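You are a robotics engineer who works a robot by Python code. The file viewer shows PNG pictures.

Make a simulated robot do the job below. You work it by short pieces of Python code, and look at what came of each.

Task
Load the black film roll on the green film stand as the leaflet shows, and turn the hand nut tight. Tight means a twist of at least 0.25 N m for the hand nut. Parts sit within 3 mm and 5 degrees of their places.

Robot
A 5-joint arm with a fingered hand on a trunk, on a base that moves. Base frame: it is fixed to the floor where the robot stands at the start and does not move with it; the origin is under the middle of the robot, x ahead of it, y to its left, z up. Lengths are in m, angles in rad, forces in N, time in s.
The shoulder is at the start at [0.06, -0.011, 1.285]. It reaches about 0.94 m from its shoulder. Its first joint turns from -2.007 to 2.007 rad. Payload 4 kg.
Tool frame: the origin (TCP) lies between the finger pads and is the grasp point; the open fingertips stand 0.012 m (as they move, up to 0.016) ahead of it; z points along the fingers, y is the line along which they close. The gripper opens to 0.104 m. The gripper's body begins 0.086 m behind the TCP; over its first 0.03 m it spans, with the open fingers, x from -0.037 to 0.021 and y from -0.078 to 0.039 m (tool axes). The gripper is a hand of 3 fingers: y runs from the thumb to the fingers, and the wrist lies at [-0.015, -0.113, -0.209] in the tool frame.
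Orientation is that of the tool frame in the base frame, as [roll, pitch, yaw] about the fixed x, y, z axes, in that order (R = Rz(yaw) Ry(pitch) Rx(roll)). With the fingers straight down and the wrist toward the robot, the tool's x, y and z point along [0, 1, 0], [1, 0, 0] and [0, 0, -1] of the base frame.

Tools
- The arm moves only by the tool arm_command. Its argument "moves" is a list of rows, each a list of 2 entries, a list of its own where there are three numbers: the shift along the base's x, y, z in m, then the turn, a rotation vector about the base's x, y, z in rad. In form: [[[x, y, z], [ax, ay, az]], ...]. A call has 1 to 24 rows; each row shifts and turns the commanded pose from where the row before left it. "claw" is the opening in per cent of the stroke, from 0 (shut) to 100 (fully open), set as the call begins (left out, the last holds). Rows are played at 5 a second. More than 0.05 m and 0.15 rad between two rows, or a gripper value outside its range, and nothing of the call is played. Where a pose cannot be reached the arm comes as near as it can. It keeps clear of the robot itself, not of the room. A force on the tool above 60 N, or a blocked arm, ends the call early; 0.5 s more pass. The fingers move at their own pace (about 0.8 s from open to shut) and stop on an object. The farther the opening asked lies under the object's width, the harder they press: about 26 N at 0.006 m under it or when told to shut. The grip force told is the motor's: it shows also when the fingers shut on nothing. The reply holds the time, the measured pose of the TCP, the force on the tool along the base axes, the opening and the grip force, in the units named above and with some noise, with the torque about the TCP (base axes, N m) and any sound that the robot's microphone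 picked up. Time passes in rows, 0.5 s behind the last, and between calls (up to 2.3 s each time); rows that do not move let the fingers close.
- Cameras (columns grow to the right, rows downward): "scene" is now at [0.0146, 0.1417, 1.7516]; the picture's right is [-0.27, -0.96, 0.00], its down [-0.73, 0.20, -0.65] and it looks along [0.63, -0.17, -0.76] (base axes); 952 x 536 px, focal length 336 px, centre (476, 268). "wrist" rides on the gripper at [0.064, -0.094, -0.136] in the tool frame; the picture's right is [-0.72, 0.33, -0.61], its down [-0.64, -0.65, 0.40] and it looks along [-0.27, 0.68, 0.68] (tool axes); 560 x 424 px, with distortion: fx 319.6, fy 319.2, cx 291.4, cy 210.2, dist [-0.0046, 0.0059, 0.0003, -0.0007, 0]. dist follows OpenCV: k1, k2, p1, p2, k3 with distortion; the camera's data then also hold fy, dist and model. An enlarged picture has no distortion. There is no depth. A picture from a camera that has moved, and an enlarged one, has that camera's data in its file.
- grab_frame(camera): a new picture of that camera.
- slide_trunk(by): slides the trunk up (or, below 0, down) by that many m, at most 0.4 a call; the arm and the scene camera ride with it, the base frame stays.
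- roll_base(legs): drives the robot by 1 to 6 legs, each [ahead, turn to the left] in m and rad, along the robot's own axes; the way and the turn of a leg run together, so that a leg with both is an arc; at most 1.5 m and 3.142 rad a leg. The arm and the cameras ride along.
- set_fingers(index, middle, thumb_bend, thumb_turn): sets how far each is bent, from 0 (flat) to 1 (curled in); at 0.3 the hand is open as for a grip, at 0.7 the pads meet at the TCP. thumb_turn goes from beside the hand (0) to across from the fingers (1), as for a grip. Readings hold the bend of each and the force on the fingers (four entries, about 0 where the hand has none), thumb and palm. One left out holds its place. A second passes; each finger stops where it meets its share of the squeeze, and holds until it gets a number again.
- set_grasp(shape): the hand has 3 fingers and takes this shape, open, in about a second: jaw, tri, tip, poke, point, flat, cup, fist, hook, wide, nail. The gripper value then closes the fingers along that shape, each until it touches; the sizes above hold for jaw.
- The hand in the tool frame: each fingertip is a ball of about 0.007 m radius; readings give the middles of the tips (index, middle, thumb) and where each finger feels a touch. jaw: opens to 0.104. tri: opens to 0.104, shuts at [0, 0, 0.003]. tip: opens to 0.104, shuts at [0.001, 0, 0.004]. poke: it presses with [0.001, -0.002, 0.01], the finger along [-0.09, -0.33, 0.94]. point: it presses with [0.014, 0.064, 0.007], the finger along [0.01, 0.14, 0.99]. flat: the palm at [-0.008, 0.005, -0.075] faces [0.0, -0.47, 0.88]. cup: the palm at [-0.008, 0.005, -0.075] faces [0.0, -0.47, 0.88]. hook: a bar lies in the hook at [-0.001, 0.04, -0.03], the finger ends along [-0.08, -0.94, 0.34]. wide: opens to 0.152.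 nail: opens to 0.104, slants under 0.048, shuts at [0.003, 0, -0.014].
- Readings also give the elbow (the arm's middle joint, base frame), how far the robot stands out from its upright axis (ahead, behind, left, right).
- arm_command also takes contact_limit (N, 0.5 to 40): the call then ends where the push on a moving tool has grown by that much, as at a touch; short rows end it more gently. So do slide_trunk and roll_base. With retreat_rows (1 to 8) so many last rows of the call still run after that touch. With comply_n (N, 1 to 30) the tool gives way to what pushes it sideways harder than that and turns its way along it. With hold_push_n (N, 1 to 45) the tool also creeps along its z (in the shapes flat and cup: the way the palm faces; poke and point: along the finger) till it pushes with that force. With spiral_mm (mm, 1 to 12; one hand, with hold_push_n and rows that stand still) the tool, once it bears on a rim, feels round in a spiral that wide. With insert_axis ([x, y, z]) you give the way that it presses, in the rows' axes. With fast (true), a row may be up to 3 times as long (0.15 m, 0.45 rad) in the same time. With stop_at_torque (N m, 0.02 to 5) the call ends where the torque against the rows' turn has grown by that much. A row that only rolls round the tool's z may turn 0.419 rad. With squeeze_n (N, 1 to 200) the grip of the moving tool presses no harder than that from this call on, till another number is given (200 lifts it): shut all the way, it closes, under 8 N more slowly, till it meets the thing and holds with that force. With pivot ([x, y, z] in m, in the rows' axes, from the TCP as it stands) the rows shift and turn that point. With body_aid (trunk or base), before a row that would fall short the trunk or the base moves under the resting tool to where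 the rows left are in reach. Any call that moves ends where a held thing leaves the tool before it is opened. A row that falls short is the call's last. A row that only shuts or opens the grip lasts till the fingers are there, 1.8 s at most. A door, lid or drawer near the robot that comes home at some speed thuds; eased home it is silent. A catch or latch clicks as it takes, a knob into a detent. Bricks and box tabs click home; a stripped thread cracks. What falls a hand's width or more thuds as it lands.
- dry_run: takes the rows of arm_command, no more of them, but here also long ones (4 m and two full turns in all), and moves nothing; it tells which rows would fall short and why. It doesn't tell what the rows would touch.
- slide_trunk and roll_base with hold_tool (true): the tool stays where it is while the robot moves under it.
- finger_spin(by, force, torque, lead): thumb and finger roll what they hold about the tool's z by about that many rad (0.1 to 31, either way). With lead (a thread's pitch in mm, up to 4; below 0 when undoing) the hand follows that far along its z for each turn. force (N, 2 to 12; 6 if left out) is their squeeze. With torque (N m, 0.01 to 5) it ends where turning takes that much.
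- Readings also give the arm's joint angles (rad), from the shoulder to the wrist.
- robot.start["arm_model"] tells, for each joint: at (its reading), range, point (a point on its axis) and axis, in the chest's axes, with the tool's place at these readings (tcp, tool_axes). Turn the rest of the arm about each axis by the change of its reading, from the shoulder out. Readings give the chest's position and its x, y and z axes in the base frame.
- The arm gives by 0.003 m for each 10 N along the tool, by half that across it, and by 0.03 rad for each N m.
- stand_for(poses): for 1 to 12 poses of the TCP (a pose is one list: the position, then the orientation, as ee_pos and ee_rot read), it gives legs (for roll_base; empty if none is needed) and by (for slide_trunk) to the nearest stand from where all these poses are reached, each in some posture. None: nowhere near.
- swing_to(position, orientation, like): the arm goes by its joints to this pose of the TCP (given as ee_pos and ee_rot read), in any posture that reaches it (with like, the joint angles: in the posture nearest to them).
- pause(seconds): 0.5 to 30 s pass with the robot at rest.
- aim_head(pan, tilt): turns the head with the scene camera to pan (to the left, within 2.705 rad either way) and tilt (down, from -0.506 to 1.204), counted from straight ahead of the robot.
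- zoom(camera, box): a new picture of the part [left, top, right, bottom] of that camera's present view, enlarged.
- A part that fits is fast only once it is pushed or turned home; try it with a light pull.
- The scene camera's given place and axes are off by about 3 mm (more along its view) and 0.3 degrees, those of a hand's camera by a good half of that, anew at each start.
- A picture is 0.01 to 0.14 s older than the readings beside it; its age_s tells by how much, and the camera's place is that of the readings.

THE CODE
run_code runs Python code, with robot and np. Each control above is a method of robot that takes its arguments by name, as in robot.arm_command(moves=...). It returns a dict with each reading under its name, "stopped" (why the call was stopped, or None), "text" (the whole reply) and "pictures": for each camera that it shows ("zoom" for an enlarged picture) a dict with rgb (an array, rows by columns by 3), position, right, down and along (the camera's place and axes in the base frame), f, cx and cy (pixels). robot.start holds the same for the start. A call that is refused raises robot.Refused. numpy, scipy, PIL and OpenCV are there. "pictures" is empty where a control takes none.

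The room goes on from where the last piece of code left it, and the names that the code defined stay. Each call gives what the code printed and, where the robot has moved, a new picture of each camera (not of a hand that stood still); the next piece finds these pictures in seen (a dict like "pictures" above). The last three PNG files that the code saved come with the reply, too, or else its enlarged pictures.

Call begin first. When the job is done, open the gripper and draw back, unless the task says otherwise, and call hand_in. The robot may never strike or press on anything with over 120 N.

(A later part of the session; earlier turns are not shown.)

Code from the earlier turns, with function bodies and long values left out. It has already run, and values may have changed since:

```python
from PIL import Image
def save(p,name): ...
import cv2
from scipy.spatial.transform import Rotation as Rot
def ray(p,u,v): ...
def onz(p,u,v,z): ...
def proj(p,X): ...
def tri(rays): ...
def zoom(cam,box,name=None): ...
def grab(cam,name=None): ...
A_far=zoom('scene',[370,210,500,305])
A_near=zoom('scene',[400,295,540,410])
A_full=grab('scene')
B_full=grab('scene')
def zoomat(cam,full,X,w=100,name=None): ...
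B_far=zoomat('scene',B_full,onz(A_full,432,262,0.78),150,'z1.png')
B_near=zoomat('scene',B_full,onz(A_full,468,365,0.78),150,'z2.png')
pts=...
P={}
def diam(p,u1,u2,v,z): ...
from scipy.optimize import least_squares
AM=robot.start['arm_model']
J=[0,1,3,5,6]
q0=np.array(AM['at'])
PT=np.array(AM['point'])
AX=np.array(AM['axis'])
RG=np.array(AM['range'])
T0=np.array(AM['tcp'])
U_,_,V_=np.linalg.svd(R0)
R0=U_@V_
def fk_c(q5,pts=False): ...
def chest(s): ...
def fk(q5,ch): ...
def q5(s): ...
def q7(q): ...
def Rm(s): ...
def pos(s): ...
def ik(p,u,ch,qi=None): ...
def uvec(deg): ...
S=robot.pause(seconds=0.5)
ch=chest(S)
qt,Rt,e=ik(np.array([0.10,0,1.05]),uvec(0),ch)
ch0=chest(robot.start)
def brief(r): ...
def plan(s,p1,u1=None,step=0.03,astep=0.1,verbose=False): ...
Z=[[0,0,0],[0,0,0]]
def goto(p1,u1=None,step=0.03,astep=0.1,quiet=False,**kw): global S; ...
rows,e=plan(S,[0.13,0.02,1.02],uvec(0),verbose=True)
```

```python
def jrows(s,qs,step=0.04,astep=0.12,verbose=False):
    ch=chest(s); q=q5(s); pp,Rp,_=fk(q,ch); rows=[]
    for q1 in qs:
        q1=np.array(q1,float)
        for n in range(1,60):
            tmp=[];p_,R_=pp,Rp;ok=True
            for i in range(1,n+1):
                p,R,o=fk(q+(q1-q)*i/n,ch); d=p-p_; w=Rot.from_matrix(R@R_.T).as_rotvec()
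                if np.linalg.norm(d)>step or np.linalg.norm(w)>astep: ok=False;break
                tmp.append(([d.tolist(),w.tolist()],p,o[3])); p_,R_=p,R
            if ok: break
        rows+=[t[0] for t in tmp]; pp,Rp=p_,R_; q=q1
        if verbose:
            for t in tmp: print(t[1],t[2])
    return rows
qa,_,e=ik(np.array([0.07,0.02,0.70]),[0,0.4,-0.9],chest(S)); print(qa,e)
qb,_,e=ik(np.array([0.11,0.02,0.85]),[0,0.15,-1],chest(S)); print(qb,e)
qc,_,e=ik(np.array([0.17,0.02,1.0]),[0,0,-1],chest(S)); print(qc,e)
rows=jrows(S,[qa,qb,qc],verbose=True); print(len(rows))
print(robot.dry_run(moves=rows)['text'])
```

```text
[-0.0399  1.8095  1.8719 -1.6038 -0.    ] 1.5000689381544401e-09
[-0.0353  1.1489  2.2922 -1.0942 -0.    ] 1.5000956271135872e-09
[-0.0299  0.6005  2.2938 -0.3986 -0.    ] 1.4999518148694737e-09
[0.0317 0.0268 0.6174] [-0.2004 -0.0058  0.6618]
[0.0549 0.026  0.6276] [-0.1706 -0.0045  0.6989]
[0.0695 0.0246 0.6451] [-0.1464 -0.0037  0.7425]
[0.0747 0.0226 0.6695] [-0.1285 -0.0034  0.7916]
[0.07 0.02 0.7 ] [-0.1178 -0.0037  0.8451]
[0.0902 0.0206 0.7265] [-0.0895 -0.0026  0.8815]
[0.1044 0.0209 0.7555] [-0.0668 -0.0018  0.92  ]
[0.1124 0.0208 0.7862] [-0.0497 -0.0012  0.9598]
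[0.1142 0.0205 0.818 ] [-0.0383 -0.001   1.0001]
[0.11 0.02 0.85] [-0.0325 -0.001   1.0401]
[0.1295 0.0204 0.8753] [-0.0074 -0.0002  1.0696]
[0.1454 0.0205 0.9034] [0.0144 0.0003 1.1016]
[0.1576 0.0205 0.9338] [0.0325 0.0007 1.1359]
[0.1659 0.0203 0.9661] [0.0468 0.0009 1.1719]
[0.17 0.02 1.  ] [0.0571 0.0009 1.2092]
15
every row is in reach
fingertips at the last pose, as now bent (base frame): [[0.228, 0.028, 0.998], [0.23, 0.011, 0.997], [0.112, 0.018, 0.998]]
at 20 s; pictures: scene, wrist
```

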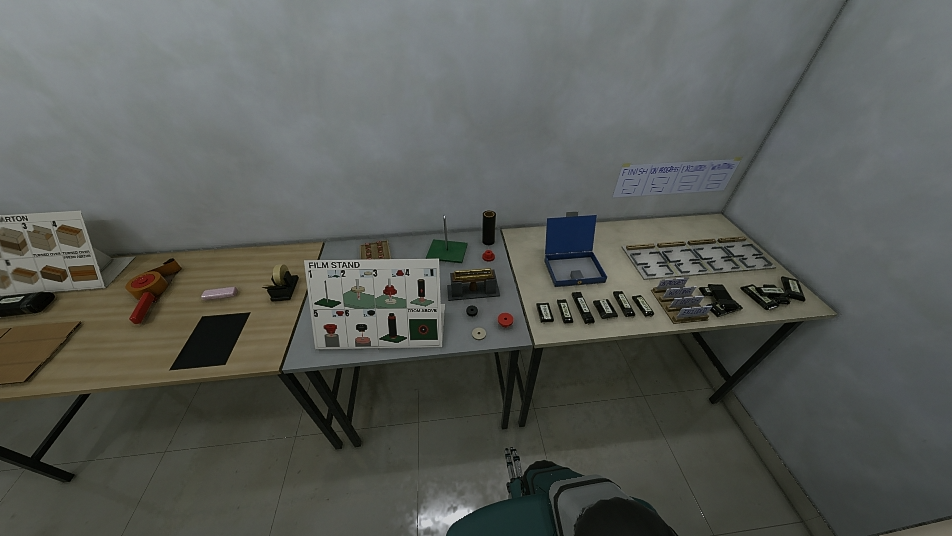

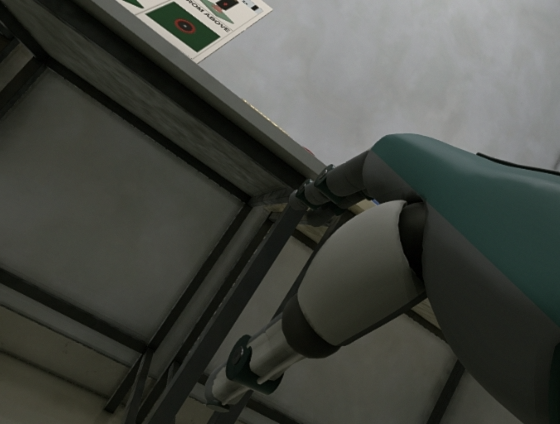

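```python
S=robot.arm_command(moves=rows); brief(S); print(S['joint angles'])
S=goto([0.20,0.0,1.0],uvec(35))
full=grab('scene')
ims=[]
for sh in ['tip','nail']:
    S=robot.set_grasp(shape=sh); print(sh,S['bend'],S['fingertips'],S['grip_width'])
    for c in (55,):
        S=robot.arm_command(moves=[Z]*3,claw=c); print(c,S['bend'],S['fingertips'],S['grip_width'])
    ims.append(zoomat('scene',full,pos(S)+[-0.03,0,0.04],260)['rgb'])
    save(grab('wrist'),'w_'+sh+'.png')
Image.fromarray(np.vstack(ims)).save('z1.png')
```

```text
t 23.1 p [0.1698, 0.0199, 1.0013] up_tool [ 0.001  0.001 -1.   ] F [0.1, -0.3, 0.1] T [0.01, 0.0, -0.01] w 0.1037 gf 0.0 ff [0.1, 0.0, 0.0, 0.1, 0.0, 0.1] stopped None
    ["joints allow a turn about the tool's z of: [0.0, 0.0]"]
[-0.03, 0.595, 0.0, 2.297, 0.0, -0.4, 0.0]
t 25.5 p [0.2, -0.0005, 1.0001] up_tool [ 0.572  0.003 -0.82 ] F [-0.2, 0.2, -0.3] T [0.02, -0.02, 0.02] w 0.1037 gf 0.1 ff [0.0, 0.0, 0.0, 0.0, 0.0, 0.0] stopped None
    ["joints allow a turn about the tool's z of: [0.0, 0.0]"]
tip [0.31, 0.9, 0.3, 0.97] [[-0.0003, 0.0574, 0.0018], [-0.0091, -0.0036, -0.0437], [0.0003, -0.0593, 0.0023]] 0.0981
55 [0.48, 0.93, 0.49, 1.0] [[-0.0001, 0.0344, 0.004], [-0.009, -0.0044, -0.0471], [0.0, -0.0367, 0.0034]] 0.0564
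nail [0.32, 0.93, 0.33, 0.97] [[-0.0005, 0.0584, 0.0017], [-0.009, -0.0044, -0.0471], [0.0001, -0.0593, 0.0015]] 0.0968
55 [0.53, 0.93, 0.38, 1.0] [[0.0001, 0.0354, -0.0075], [-0.009, -0.0047, -0.0478], [-0.0002, -0.037, -0.006]] 0.0577
at 31 s; pictures: scene, wrist, w_tip.png, w_nail.png, z1.png
```

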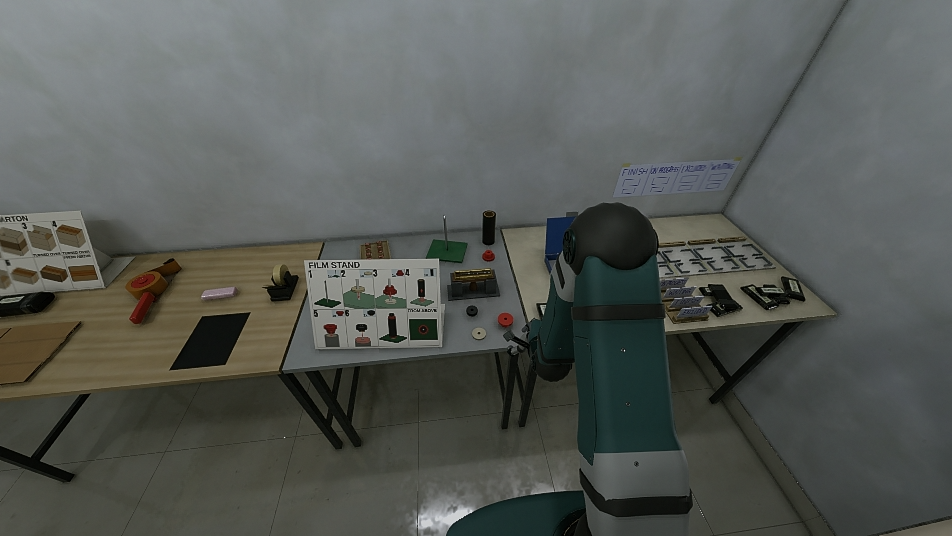

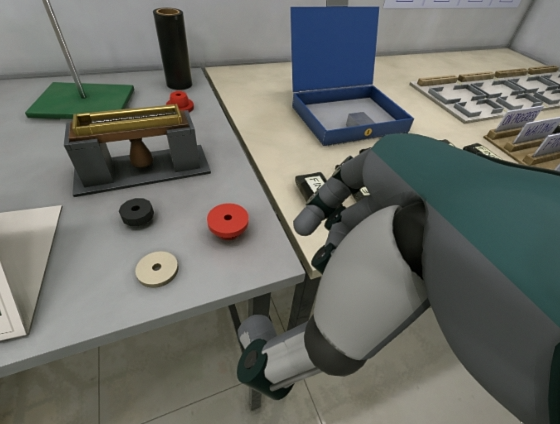

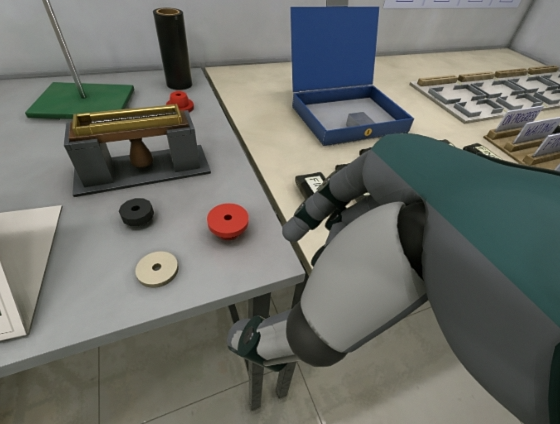

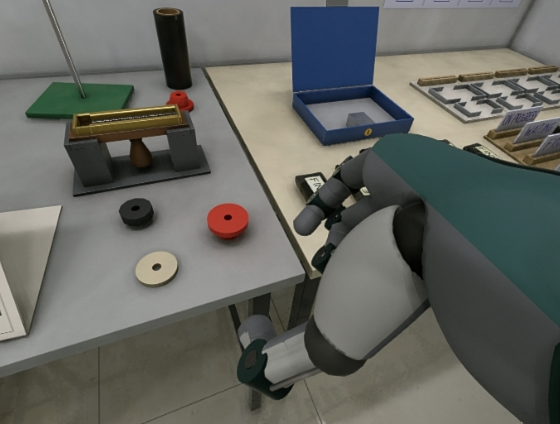

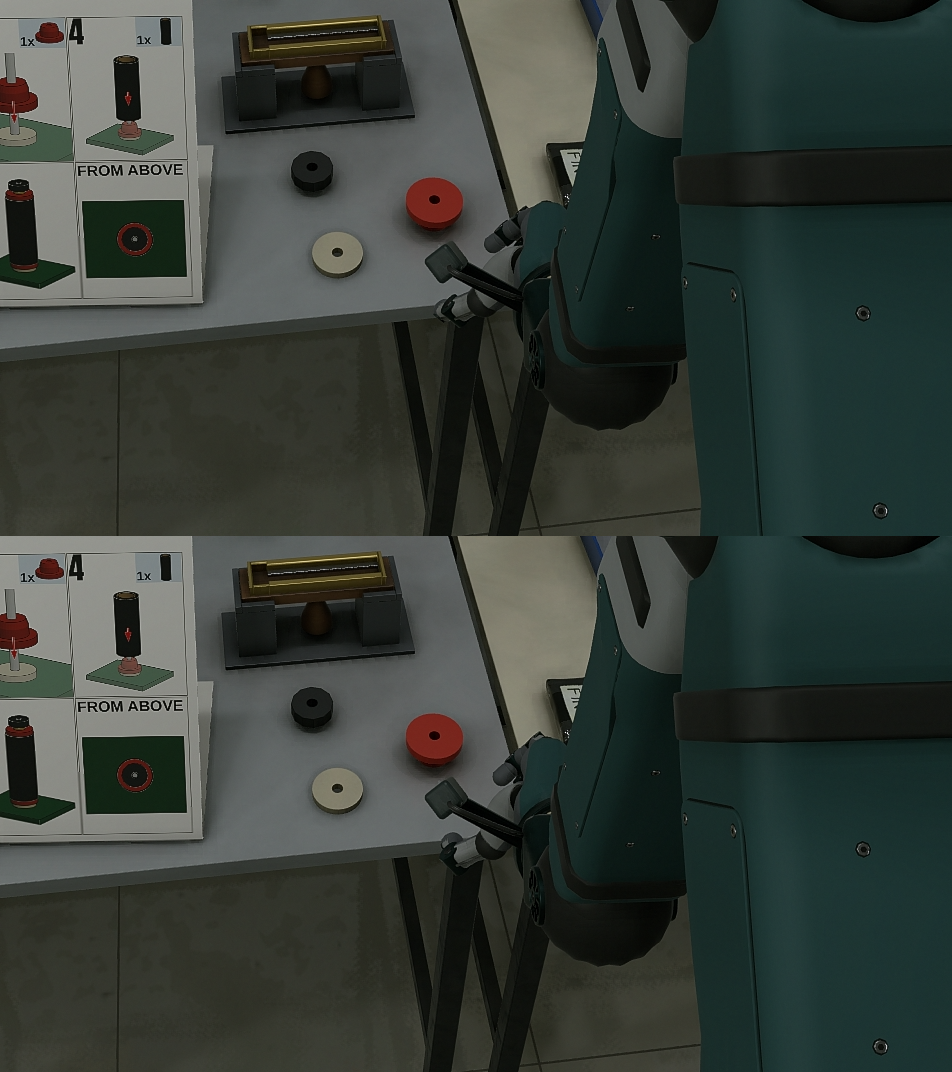

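```python
S=robot.set_grasp(shape='tip')
S=robot.roll_base(legs=[[0.15,0]]); brief(S); print(S['robot x, y, heading'])
W=P['washer'].copy()
V=[]
for p in ([W[0]-0.02,W[1]-0.02,0.93],[W[0]+0.02,W[1]-0.05,0.90],[W[0]-0.03,W[1]-0.01,0.87]):
    S=goto(p,uvec(35))
    S=robot.pause(seconds=0.5)
    f=grab('wrist'); V.append((f,zoomat('wrist',f,W,200,'z%d.png'%len(V))))
print({k:v for k,v in f.items() if k!='rgb'}); print({k:v for k,v in V[-1][1].items() if k!='rgb'})
```

```text
t 33.6 p [0.3495, 0.001, 1.0] up_tool [ 0.57   0.006 -0.822] F [0.6, 0.1, -0.8] T [0.02, 0.01, -0.04] w 0.0965 gf 0.0 ff [0.0, 0.1, 0.1, 0.1, 0.1, 0.0] stopped None
[-0.1995, -0.0145, 0.009]
t 35.1 p [0.3405, 0.0607, 0.9285] up_tool [ 0.575 -0.    -0.818] F [-0.3, -0.4, -1.1] T [0.0, 0.01, -0.02] w 0.0965 gf 0.0 ff [0.0, 0.0, 0.1, 0.0, 0.1, 0.0] stopped None
    ["joints allow a turn about the tool's z of: [0.0, 0.0]"]
t 37.6 p [0.3822, 0.0263, 0.9013] up_tool [ 0.573  0.    -0.82 ] F [-0.6, 0.0, -0.3] T [0.0, 0.03, 0.01] w 0.0965 gf 0.0 ff [0.1, 0.0, 0.1, 0.0, 0.0, 0.0] stopped None
    ["joints allow a turn about the tool's z of: [0.0, 0.0]"]
Traceback (most recent call last):
  File "code10", line 8, in <module>
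    f=grab('wrist'); V.append((f,zoomat('wrist',f,W,200,'z%d.png'%len(V))))
                                 ~~~~~~^^^^^^^^^^^^^^^^^^^^^^^^^^^^^^^^^^
  File "code4", line 6, in zoomat
    return zoom(cam,[u-w/2,v-h/2,u+w/2,v+h/2],name)
  File "code3", line 27, in zoom
    p=robot.zoom(camera=cam,box=[int(round(b)) for b in box])['pictures']['zoom']
      ~~~~~~~~~~^^^^^^^^^^^^^^^^^^^^^^^^^^^^^^^^^^^^^^^^^^^^^
Refused: 468 is not a number from 0 to 424
at 38 s; pictures: scene, wrist, z0.png
```

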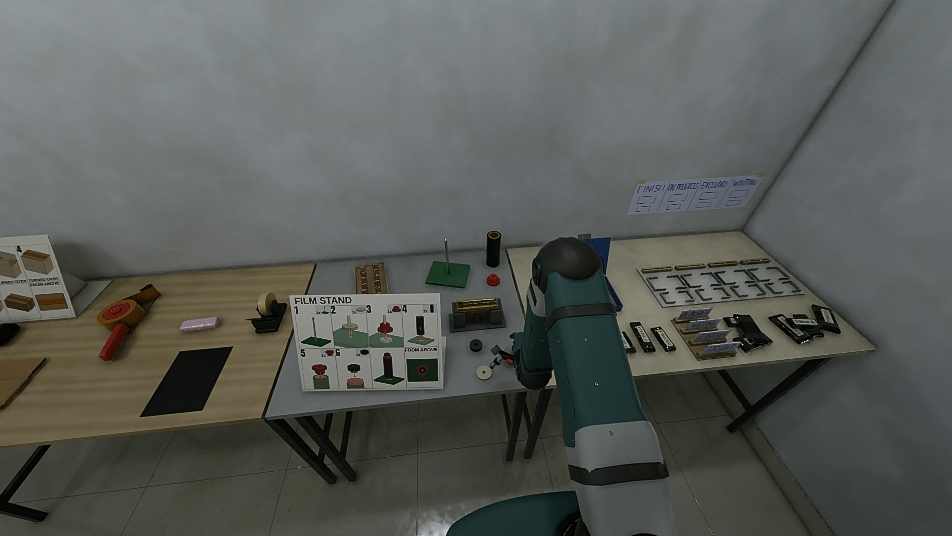

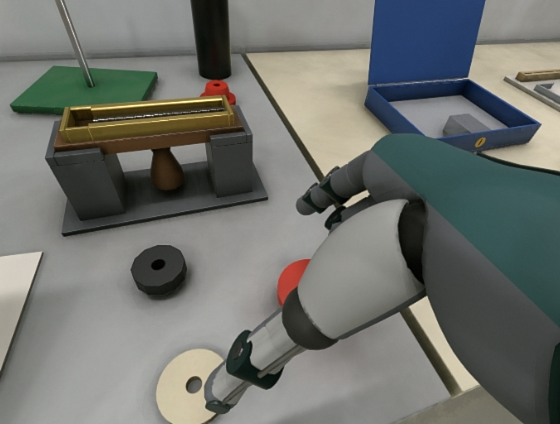

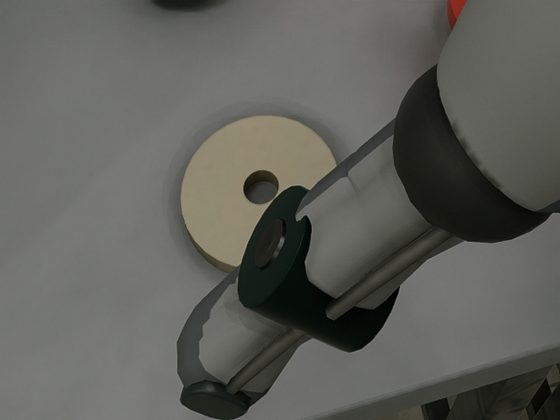

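```python
def zoomat(cam,full,X,w=100,name=None):
    u,v=proj(full,X)[0]; H,W_=full['rgb'].shape[:2]; h=w*H/W_
    l=np.clip(u-w/2,0,W_-w); t=np.clip(v-h/2,0,H-h)
    return zoom(cam,[l,t,min(W_,l+w),min(H,t+h)],name)
def mosaic(ps,name,cols=2):
    ims=[p['rgb'] if isinstance(p,dict) else p for p in ps]
    H=max(i.shape[0] for i in ims);Wd=max(i.shape[1] for i in ims)
    rows=int(np.ceil(len(ims)/cols)); M=np.zeros((rows*H,cols*Wd,3),np.uint8)
    for k,i in enumerate(ims): M[(k//cols)*H:(k//cols)*H+i.shape[0],(k%cols)*Wd:(k%cols)*Wd+i.shape[1]]=i
    Image.fromarray(M).save(name)
VW=[];VN=[];VC=[];VF=[]
for p in ([0.32,0.0,0.89],[0.28,0.0,0.86],[0.25,0.07,0.86],[0.28,0.05,0.95]):
    S=goto(p,uvec(35),quiet=True)
    S=robot.pause(seconds=0.5)
    f=grab('wrist'); VF.append(f)
    VW.append(zoomat('wrist',f,W,160)); VN.append(zoomat('wrist',f,P['nut'],120)); VC.append(zoomat('wrist',f,P['cone2'],140))
mosaic(VW,'z1.png');mosaic(VN,'z2.png');mosaic(VC,'z3.png')
print({k:v for k,v in f.items() if k!='rgb'}); print({k:v for k,v in VW[-1].items() if k!='rgb'})
```

```text
{'position': array([0.1828, 0.0802, 1.0959]), 'right': array([-0.2605, -0.9616,  0.0861]), 'down': array([-0.7   ,  0.1267, -0.7028]), 'along': array([ 0.6649, -0.2433, -0.7062]), 'f': 319.6, 'cx': 291.4, 'cy': 210.2, 'fy': 319.2, 'dist': array([-0.0046,  0.0059,  0.0003, -0.0007,  0.    ]), 'model': 'radial', 'age_s': 0.038}
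{'position': array([0.1828, 0.0802, 1.0959]), 'right': array([-0.2605, -0.9616,  0.0861]), 'down': array([-0.7   ,  0.1267, -0.7028]), 'along': array([ 0.6649, -0.2433, -0.7061]), 'f': 1107.4, 'cx': 520.4, 'cy': -58.4, 'age_s': 0.041}
at 49 s; pictures: scene, wrist, z1.png, z2.png, z3.png
```

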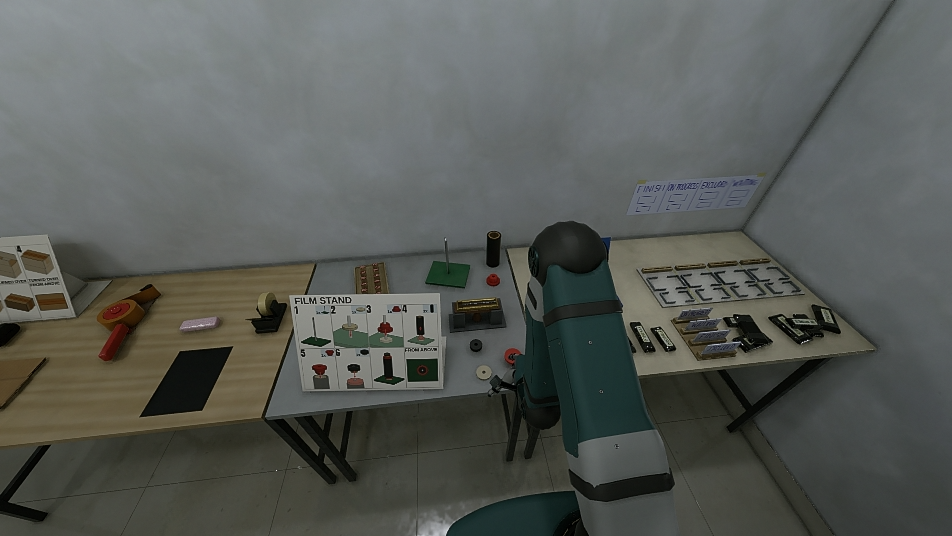

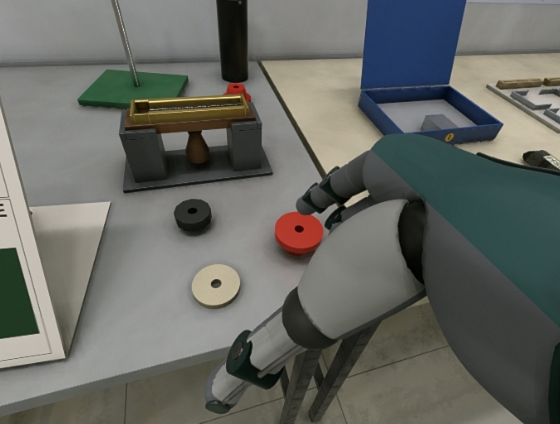

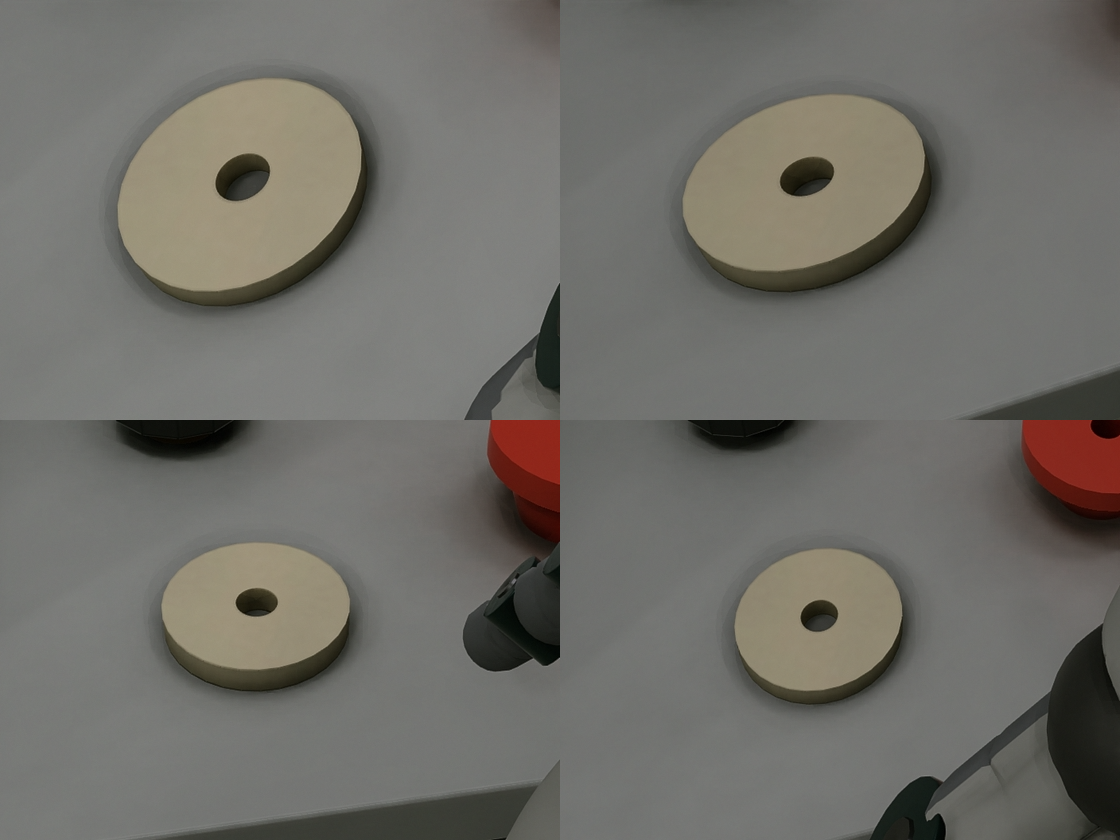

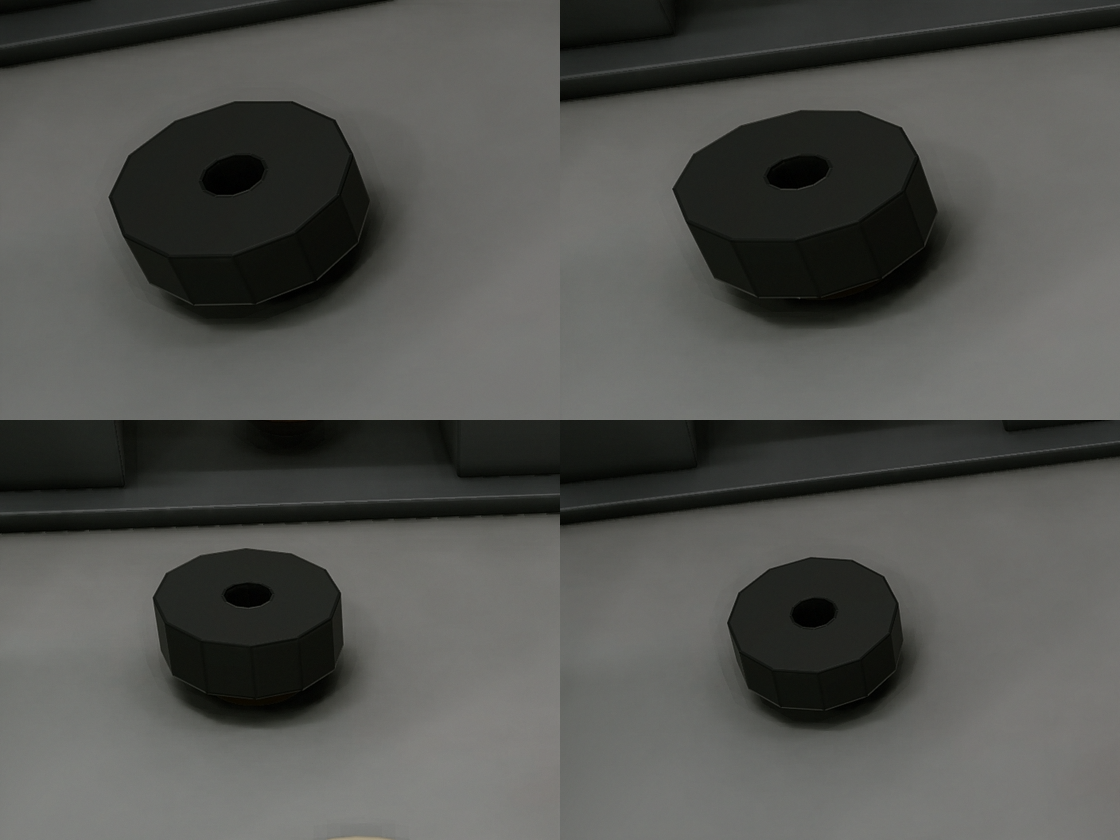

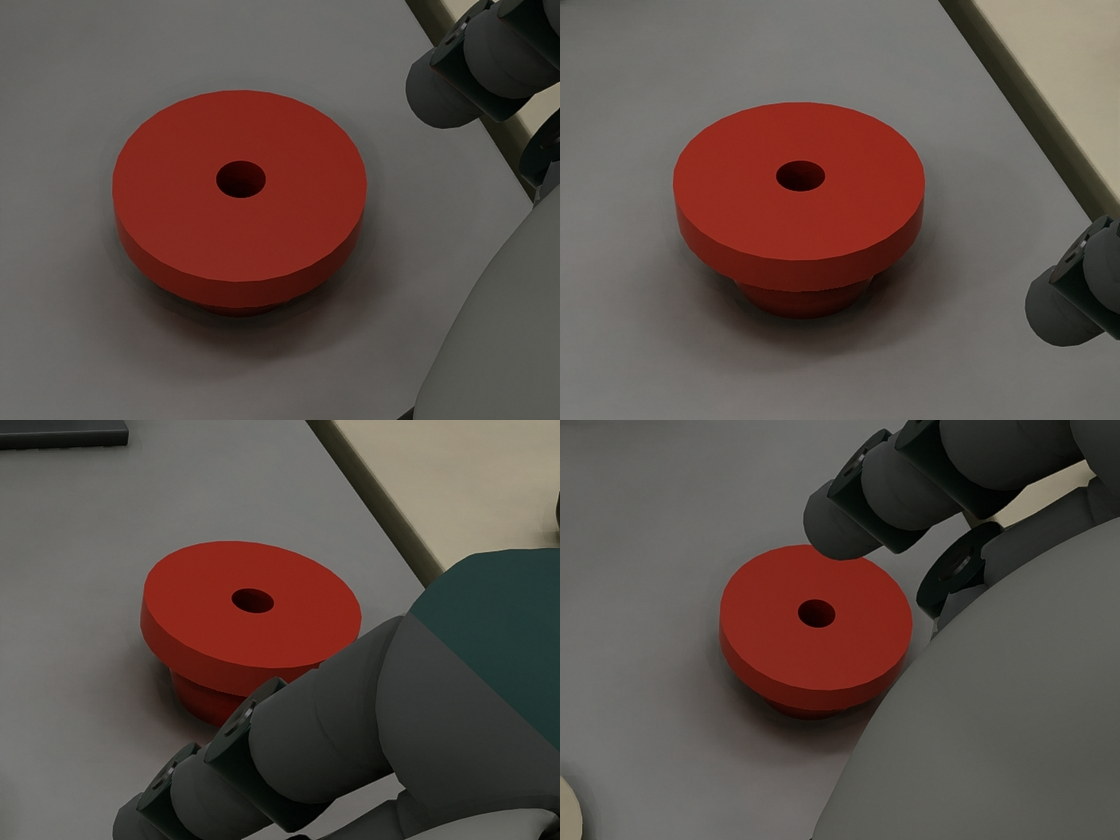

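```python
wp=[(243,177),(807-560,176.3),(256.7,602-420),(819.3-560,615.7-420)]
np_=[(233,175),(799-560,172),(248,595-420),(813.5-560,612.5-420)]
cp=[(241,179),(800.5-560,176),(252.7,600.7-420),(816.5-560,613.5-420)]
for nm,Vs,pp in (('washer',VW,wp),('nut',VN,np_),('cone2',VC,cp)):
    X,e=tri([ray(v,*p) for v,p in zip(Vs,pp)]); print(nm,X,np.round(e,4)); P[nm+'_w']=X
def height_below(p,C,r,u,v):
    # pixel on the near side of a vertical cylinder
    o,d=ray(p,u,v); a=d[:2]@d[:2]; b=2*d[:2]@(o[:2]-C[:2]); c=(o[:2]-C[:2])@(o[:2]-C[:2])-r*r
    t=(-b-np.sqrt(b*b-4*a*c))/(2*a); return (o+t*d)[2]
C=P['washer_w']; d=diam(VW[2],162,350,186,C[2]); print('washer d',d,'hole',diam(VW[2],235.5,278,182,C[2]),height_below(VW[2],C,d/2,257,250),height_below(VW[2],C,d/2,257,270.5))
C=P['nut_w']; d=diam(VN[2],153,341,175,C[2]); print('nut d',d,'hole',diam(VN[2],224,272,175,C[2]),height_below(VN[2],C,d/2,252,226),height_below(VN[2],C,d/2,255,279))
C=P['cone2_w']; d=diam(VC[1],113,365,181,C[2]); print('cone d',d,'hole',diam(VC[1],216,265,176,C[2]),height_below(VC[1],C,d/2,242,260),height_below(VC[1],C,d/2,242,291),height_below(VC[1],C,0.016,242,318))
```

```text
washer [0.3663 0.0844 0.8119] [0.0012 0.0012 0.0006 0.0021]
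nut [0.4579 0.1005 0.8273] [0.0012 0.001  0.0008 0.0018]
cone2 [ 0.4013 -0.0105  0.8351] [0.0015 0.0008 0.0006 0.0019]
washer d 0.047329880937919955 hole 0.010739091171754566 0.811190376167767 0.8038450327042223
nut d 0.04122328763671984 hole 0.010526358711397977 0.8270842862547891 0.8134237401592298
cone d 0.05334021917458872 hole 0.010417882124666579 0.8362940230216717 0.8276899660071607 0.8090709453376028
at 49 s; pictures: none, as the robot has not moved
```

```python
from scipy import ndimage as ndi
def basis(n):
    n=np.array(n,float);n/=np.linalg.norm(n); a=np.cross([0,1,0],n);a/=np.linalg.norm(a); return a,np.cross(n,a),n
def circ(C,r,n=(0,0,1),N=72):
    a,b,_=basis(n); t=np.linspace(0,2*np.pi,N,endpoint=False)
    return np.array(C)+r*(np.outer(np.cos(t),a)+np.outer(np.sin(t),b))
def edges(p,C,r,n=(0,0,1),w=8,N=72,sign=0,thr=3,sig=1.0):
    img=ndi.gaussian_filter(p['rgb'].astype(float),(sig,sig,0))
    uv=proj(p,circ(C,r,n,N)); tg=np.roll(uv,-1,0)-np.roll(uv,1,0); nm=np.c_[tg[:,1],-tg[:,0]]; nm/=np.linalg.norm(nm,axis=1)[:,None]
    nm*=np.sign(((uv-uv.mean(0))*nm).sum(1))[:,None]
    s=np.arange(-w,w+.01,0.25); out=[]
    H,W_=img.shape[:2]
    for c,m in zip(uv,nm):
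        q=c+np.outer(s,m)
        if q.min()<1 or q[:,0].max()>W_-2 or q[:,1].max()>H-2: continue
        v=np.stack([ndi.map_coordinates(img[:,:,k],[q[:,1],q[:,0]],order=1) for k in range(3)],1)
        g=(v[4:]-v[:-4]); gm=np.linalg.norm(g,axis=1) if sign==0 else sign*g.sum(1)/1.7
        i=np.argmax(gm)
        if gm[i]>thr and 0<i<len(gm)-1: out.append(q[i+2])
    return np.array(out)
def onplane(p,uv,C,n):
    out=[]
    for u,v in uv:
        o,d=ray(p,u,v); out.append(o+d*((C-o)@n)/(d@n))
    return np.array(out)
def fitcirc(p,C,r,n=(0,0,1),ws=(14,6,3),sign=0,fixr=False,thr=3):
    C=np.array(C,float); a,b,n=basis(n)
    for w in ws:
        E=edges(p,C,r,n,w,sign=sign,thr=thr)
        if len(E)<12: return None
        X=onplane(p,E,C,n)-C; xy=np.c_[X@a,X@b]
        f=lambda t:(np.linalg.norm(xy-t[:2],axis=1)-(r if fixr else t[2]))*1000
        s=least_squares(f,[0,0,r],loss='cauchy',f_scale=0.15,x_scale=1e-3)
        C=C+a*s.x[0]+b*s.x[1]; r=r if fixr else s.x[2]
    res=f(s.x) if not fixr else s.fun
    return C,r,float((np.abs(s.fun)<0.2).sum()/72),E
def draw(p,curves,pts=()):
    im=p['rgb'].copy()
    for X in curves:
        for u,v in proj(p,X): cv2.circle(im,(int(round(u)),int(round(v))),1,(0,255,0),-1)
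    for u,v in pts: cv2.circle(im,(int(round(u)),int(round(v))),1,(0,200,255),-1)
    return im
CAL=[]
def calview():
    global S
    S=robot.pause(seconds=0.5); f=grab('wrist'); d={'S':S,'f':f}
    for k in ('washer','nut','cone2'):
        u,v=proj(f,P[k+'_w'])[0]
        if 40<u<520 and 40<v<390: d[k]=zoomat('wrist',f,P[k+'_w'],130)
    CAL.append(d)
for p,u in [([0.28,0.03,0.93],uvec(15)),([0.27,0.0,0.92],uvec(0)),([0.33,-0.05,0.93],uvec(0)),([0.30,0.0,0.92],uvec(-20)),([0.30,0.0,0.93],[0.2,-0.35,-1]),([0.33,0.0,0.93],[0.6,-0.35,-0.8]),([0.33,0.02,0.93],uvec(55)),([0.30,0.04,0.90],uvec(60)),([0.33,0.0,0.90],uvec(45)),([0.32,0.0,0.89],uvec(35))]:
    S=goto(p,u,quiet=True); calview()
mosaic([c['f'] for c in CAL],'z1.png',4)
```

```text
at 75 s; pictures: scene, wrist
```

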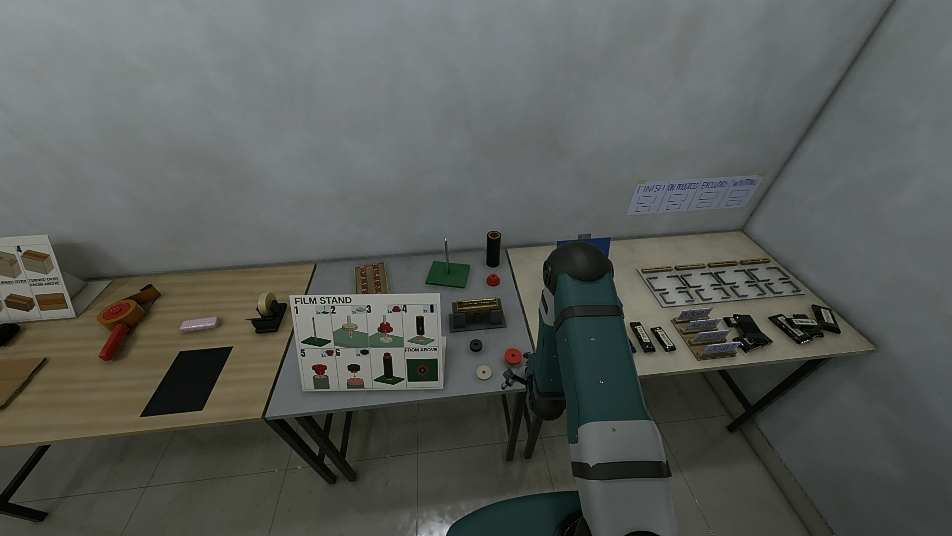

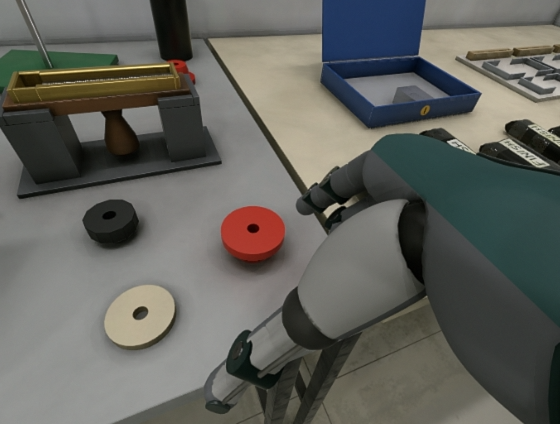

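```python
def findhole(p,C,r=0.0053,rng=0.007):
    best=None
    g=ndi.gaussian_filter(p['rgb'].astype(float).sum(2),1.0)
    for dx in np.arange(-rng,rng+1e-6,0.0007):
        for dy in np.arange(-rng,rng+1e-6,0.0007):
            c=C+[dx,dy,0]; i=proj(p,circ(c,r*0.8,N=24)); o=proj(p,circ(c,r*1.25,N=24))
            a=ndi.map_coordinates(g,[i[:,1],i[:,0]],order=1); b=ndi.map_coordinates(g,[o[:,1],o[:,0]],order=1)
            sc=np.percentile((b-a)/(b+a+10),25)
            if best is None or sc>best[0]: best=(sc,c)
    if best[0]<0.06: return None
    return fitcirc(p,best[1],r,ws=(5,3,2),sign=1)
OBS=[];ims=[]
allv=[(c,k,c[k]) for c in CAL for k in ('washer','nut','cone2') if k in c]
for k,Vs in (('washer',VW),('nut',VN),('cone2',VC)): allv+=[(None,k,v) for v in Vs]
for c,k,p in allv:
    r=findhole(p,P[k+'_w'])
    if r is None or r[2]<0.7: print(k,'none'); continue
    uv=proj(p,r[0])[0]; OBS.append((k,p,uv)); print(k,r[0],round(r[1]*2,4),round(r[2],2))
```

```text
washer [0.3667 0.0849 0.8119] 0.0106 1.0
nut [0.459  0.1013 0.8273] 0.0104 0.89
cone2 [ 0.4024 -0.0102  0.8351] 0.0105 1.0
washer [0.3638 0.0859 0.8119] 0.0105 1.0
nut [0.455  0.1019 0.8273] 0.0103 1.0
cone2 [ 0.3985 -0.0089  0.8351] 0.0103 1.0
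washer [0.3666 0.0833 0.8119] 0.0106 1.0
nut [0.4583 0.0991 0.8273] 0.0103 1.0
cone2 [ 0.4021 -0.0118  0.8351] 0.0104 1.0
washer [0.365  0.0836 0.8119] 0.0105 1.0
nut [0.4562 0.0996 0.8273] 0.0102 0.94
cone2 [ 0.3994 -0.0113  0.8351] 0.0104 1.0
washer [0.3679 0.085  0.8119] 0.0106 1.0
nut [0.4608 0.1016 0.8273] 0.0108 0.78
cone2 [ 0.4045 -0.0105  0.8351] 0.0105 1.0
washer [0.3685 0.0839 0.8119] 0.0107 1.0
nut [0.4617 0.1001 0.8273] 0.0105 0.88
cone2 [ 0.4051 -0.0121  0.8351] 0.0105 1.0
washer none
nut [0.4609 0.1018 0.8273] 0.0104 0.94
cone2 none
washer [0.3664 0.0839 0.8119] 0.0106 1.0
nut [0.4581 0.0998 0.8273] 0.0103 0.96
cone2 [ 0.4011 -0.0115  0.8351] 0.0104 1.0
washer [0.3666 0.0845 0.8119] 0.0105 1.0
nut [0.4584 0.1004 0.8273] 0.0103 0.92
cone2 [ 0.4019 -0.0105  0.8351] 0.0104 1.0
washer [0.3662 0.0844 0.8119] 0.0105 1.0
nut [0.4574 0.1002 0.8273] 0.0102 0.99
cone2 [ 0.4012 -0.0103  0.8351] 0.0103 1.0
washer [0.3679 0.0848 0.8119] 0.0106 1.0
washer [0.3679 0.0842 0.8119] 0.0106 1.0
washer [0.3662 0.0851 0.8119] 0.0106 1.0
washer [0.3639 0.0843 0.8119] 0.0105 1.0
nut [0.4599 0.1008 0.8273] 0.0103 1.0
nut [0.4594 0.1001 0.8273] 0.0102 1.0
nut [0.4581 0.1014 0.8273] 0.0104 0.94
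nut [0.4556 0.1004 0.8273] 0.0104 0.93
cone2 [ 0.4034 -0.0105  0.8351] 0.0104 1.0
cone2 [ 0.4027 -0.011   0.8351] 0.0104 1.0
cone2 [ 0.4008 -0.0099  0.8351] 0.0104 1.0
cone2 [ 0.3992 -0.0104  0.8351] 0.0104 1.0
at 75 s; pictures: none, as the robot has not moved
```

```python
for i in range(5):
    S=robot.pause(seconds=0.5); f=grab('wrist'); p=zoom('wrist',[70,250,210,356])
    r=findhole(p,P['washer_w'],rng=0.003)
    R=Rm(S); 
    print(S['ee_pos'],S['ee_rot'],S['joint angles'],p['position'],p['along'],r[0],proj(p,r[0])[0], R.T@(p['position']-pos(S)))
```

```text
[0.3214, -0.0008, 0.89] [3.136, -0.612, 0.868] [0.065, 1.096, 0.0, 2.239, 0.0, -1.058, 0.859] [0.2314 0.0416 1.0371] [ 0.6319 -0.317  -0.7073] [0.3662 0.0844 0.8119] [281.2376 248.9592] [ 0.0634 -0.0953 -0.1358]
[0.3214, -0.0008, 0.89] [3.136, -0.612, 0.868] [0.065, 1.096, 0.0, 2.239, 0.0, -1.058, 0.859] [0.2314 0.0416 1.0371] [ 0.6319 -0.317  -0.7073] [0.3662 0.0844 0.8119] [281.2269 248.9758] [ 0.0634 -0.0953 -0.1358]
[0.3214, -0.0008, 0.89] [3.136, -0.612, 0.868] [0.065, 1.096, 0.0, 2.239, 0.0, -1.058, 0.859] [0.2314 0.0416 1.0371] [ 0.6319 -0.317  -0.7073] [0.3662 0.0844 0.8119] [281.2143 248.8069] [ 0.0634 -0.0953 -0.1358]
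[0.3214, -0.0008, 0.89] [3.136, -0.612, 0.868] [0.065, 1.096, 0.0, 2.239, 0.0, -1.058, 0.859] [0.2314 0.0416 1.0371] [ 0.6319 -0.317  -0.7073] [0.3662 0.0844 0.8119] [281.2305 249.014 ] [ 0.0634 -0.0953 -0.1358]
[0.3214, -0.0008, 0.89] [3.136, -0.612, 0.868] [0.065, 1.096, 0.0, 2.239, 0.0, -1.058, 0.859] [0.2314 0.0416 1.0371] [ 0.6319 -0.317  -0.7073] [0.3662 0.0844 0.8119] [281.2232 248.8007] [ 0.0634 -0.0953 -0.1358]
at 81 s; pictures: scene, wrist, 149_zoom.png, 152_zoom.png, 155_zoom.png
```

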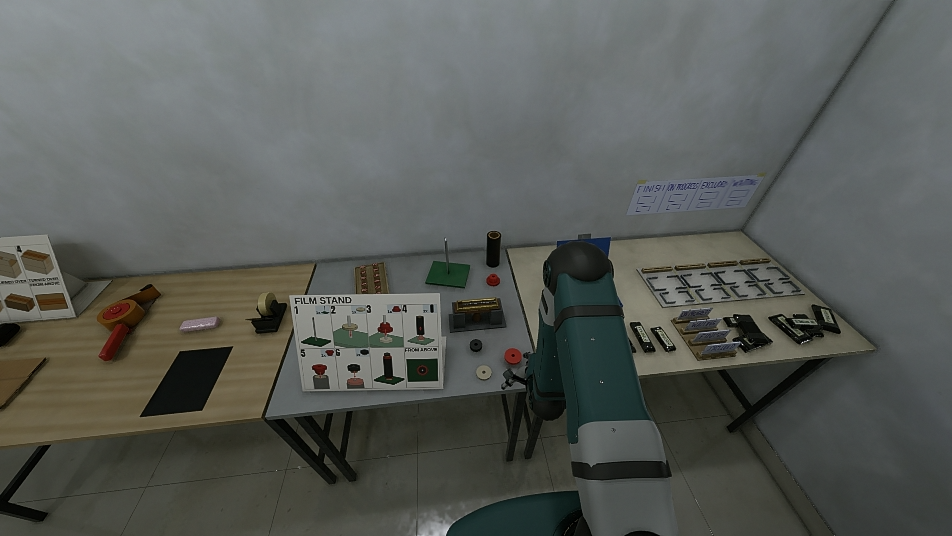

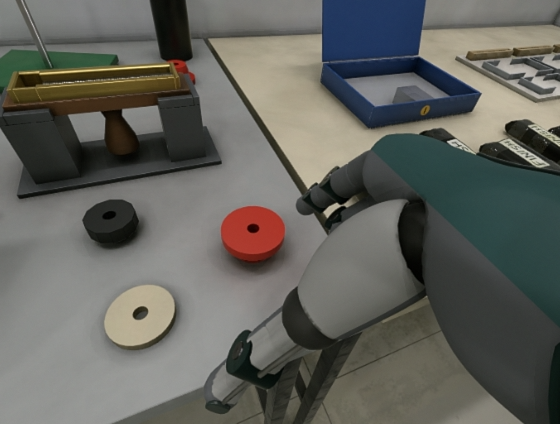

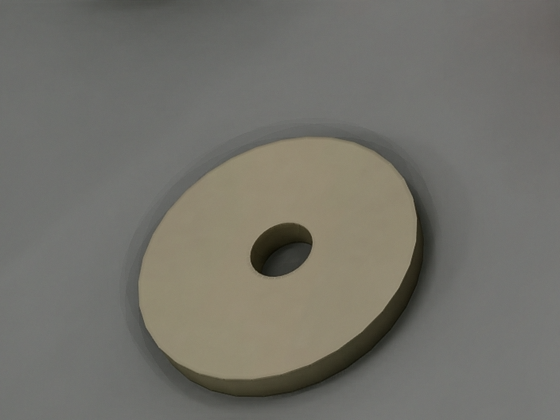

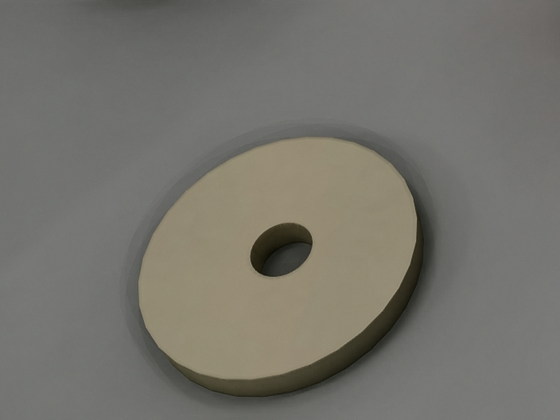

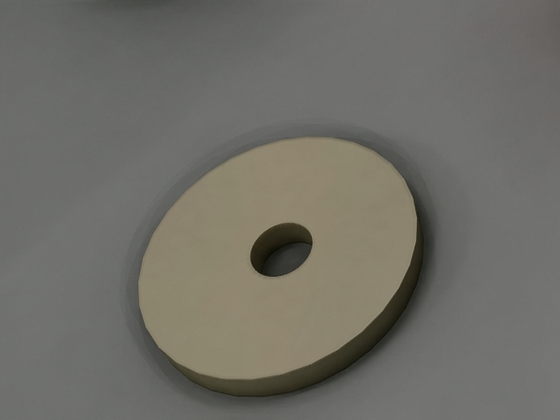

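```python
def camR(p): return np.array([p['right'],p['down'],p['along']]).T
def adj(p,x,dq=None,s=None):
    R=camR(p); o=np.array(p['position'],float)
    o2=o+R@x[:3]; R2=R@Rot.from_rotvec(x[3:6]).as_matrix()
    if dq is not None:
        ch=chest(s); p0,Ra,_=fk(q5(s),ch); p1,Rb,_=fk(q5(s)+dq,ch); D=Rb@Ra.T
        o2=p1+D@(o2-p0); R2=D@R2
    d=dict(p); d.update(position=o2,right=R2[:,0],down=R2[:,1],along=R2[:,2]); return d
keys=['washer','nut','cone2']
def res1(x):
    r=[]
    for k,p,uv in OBS:
        X=x[6+3*keys.index(k):9+3*keys.index(k)]; a=adj(p,x[:6])
        r+=list((proj(a,X)[0]-uv)/p['f']*np.linalg.norm(X-a['position'])*1000)
    return np.r_[r,x[:3]/0.002*0.5,x[3:6]/0.004*0.5]
x0=np.r_[np.zeros(6),np.concatenate([P[k+'_w'] for k in keys])]
s=least_squares(res1,x0,x_scale=1e-3); print(s.x,np.sqrt(np.mean(res1(x0)**2)),np.sqrt(np.mean(s.fun**2)))
qs=[q5(c['S']) for c in CAL]
sg={id(CAL[i][k]):(np.sign(qs[i]-qs[i-1]),CAL[i]['S']) for i in range(1,len(CAL)) for k in keys if k in CAL[i]}
for i in range(1,len(CAL)): print(qs[i]-qs[i-1])
def res2(x):
    r=[]
    for k,p,uv in OBS:
        if id(p) not in sg: continue
        g,s_=sg[id(p)]
        X=x[6+3*keys.index(k):9+3*keys.index(k)]; a=adj(p,x[:6],-g*x[15:20],s_)
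        r+=list((proj(a,X)[0]-uv)/p['f']*np.linalg.norm(X-a['position'])*1000)
    return np.r_[r,x[:3]/0.002*0.2,x[3:6]/0.004*0.2,x[15:20]/0.005*0.2]
s2=least_squares(res2,np.r_[x0,np.zeros(5)],x_scale=1e-3); print(s2.x,np.sqrt(np.mean(s2.fun**2))); print(np.round(s2.fun,2))
```

```text
[ 0.0017  0.0026  0.0019  0.0073 -0.0026  0.0047  0.3692  0.0836  0.8081  0.4635  0.1001  0.8231  0.4061 -0.0131  0.8299] 1.2321929900159605 0.7974548103908211
[ 0.047 -0.012 -0.012  0.069 -0.417]
[ 0.105 -0.002 -0.171  0.17   0.   ]
[-0.154  0.049  0.108 -0.239 -0.545]
[ 0.082 -0.092 -0.148  0.612  1.097]
[ 0.013  0.103  0.106 -0.497  0.703]
[-0.044  0.272  0.019 -0.742 -0.082]
[-0.04   0.176 -0.033 -0.208  0.064]
[ 0.082 -0.187 -0.005  0.381 -0.204]
[ 0.002 -0.052  0.005  0.153 -0.174]
[ 0.0009  0.001  -0.0023  0.003  -0.0004  0.0028  0.3705  0.0857  0.8049  0.4679  0.1029  0.8191  0.4086 -0.0136  0.827  -0.0009 -0.0026  0.0003
 -0.003  -0.0021] 0.4012990126826624
[ 0.89  0.13  0.78  0.12  0.73  0.11 -0.04 -0.26 -0.17 -0.49  0.   -0.26 -0.48 -0.33 -0.42 -0.12 -0.42 -0.09 -0.08  0.35 -0.16  0.53 -0.31  0.46
 -0.37 -0.17 -0.88 -0.02 -0.37 -0.32  1.6  -0.84 -0.04  0.09 -0.35  0.66 -0.44  0.08  0.31 -0.08  0.15 -0.03  0.43  0.   -0.07  0.24 -0.38  0.14
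  0.16  0.17  0.09  0.1  -0.23  0.15 -0.02  0.14 -0.04 -0.1   0.01 -0.12 -0.09]
at 81 s; pictures: none, as the robot has not moved
```

```python
XC=np.array([0.0012,0.0017,0.0,0.005,-0.0015,0.0037])
def wz(X,w=130,name=None):
    f=grab('wrist'); p=zoomat('wrist',f,X,w,name); return adj(p,XC)
def tipmid(s,idx=(0,2)): 
    t=np.array(s['fingertips']); return pos(s)+Rm(s)@t[list(idx)].mean(0)
def tips(s): return pos(s)+np.array(s['fingertips'])@Rm(s).T
def goto_pt(X,local,u=None,**kw):
    # put the tool point `local` at X
    u=Rm(S)[2] if u is None else u
    p=np.array(X,float)-Rm(S)@local
    for _ in range(3):
        q,R,e=ik(p,u,chest(S),q5(S)); p=np.array(X,float)-R@local
    return goto(p,u,**kw)
TM=np.array([0,-0.001,0.004])
Wc=np.array([0.369,0.0845,0.808])
S=robot.arm_command(moves=[Z]*2,claw=66); print(S['fingertips'],S['grip_width'])
goto_pt(Wc+[0,0,0.07],TM,uvec(35))
goto_pt(Wc+[0,0,0.025],TM,uvec(35),step=0.015)
p=wz(Wc+[0,0,0.01],220)
r=findhole(p,Wc); print(r[:3]); r2=fitcirc(p,r[0],0.024,ws=(5,3,2),sign=-1); print(r2[:3]); print(tips(S))
a=p['along']
Image.fromarray(draw(p,[circ(r[0],r[1]),circ(r2[0],r2[1])]+[circ(t,0.007,n=t-p['position']) for t in tips(S)])).save('z1.png')
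```

```text
[[-0.0005, 0.0403, 0.0042], [-0.0094, -0.0042, -0.047], [0.0002, -0.0416, 0.0023]] 0.0658
t 85.5 p [0.368, 0.0807, 0.8808] up_tool [ 0.572 -0.001 -0.82 ] F [0.1, 0.4, 0.3] T [-0.01, 0.0, 0.04] w 0.0661 gf 0.0 ff [0.1, 0.0, 0.1, 0.0, 0.0, 0.0] stopped None
    ["joints allow a turn about the tool's z of: [0.0, 0.0]"]
t 86.5 p [0.3684, 0.0836, 0.8392] up_tool [ 0.574 -0.001 -0.819] F [0.6, 0.4, 0.4] T [-0.01, 0.0, 0.0] w 0.0661 gf 0.0 ff [0.0, 0.1, 0.1, 0.0, 0.1, 0.0] stopped None
    ["joints allow a turn about the tool's z of: [0.0, 0.0]"]
(array([0.3693, 0.0833, 0.808 ]), np.float64(0.005385239635007139), 1.0)
(array([0.3692, 0.0833, 0.808 ]), np.float64(0.024064868352208856), 0.5555555555555556)
[[0.404  0.0646 0.8354]
 [0.347  0.056  0.8723]
 [0.3335 0.1063 0.8375]]
at 87 s; pictures: scene, wrist, z1.png
```

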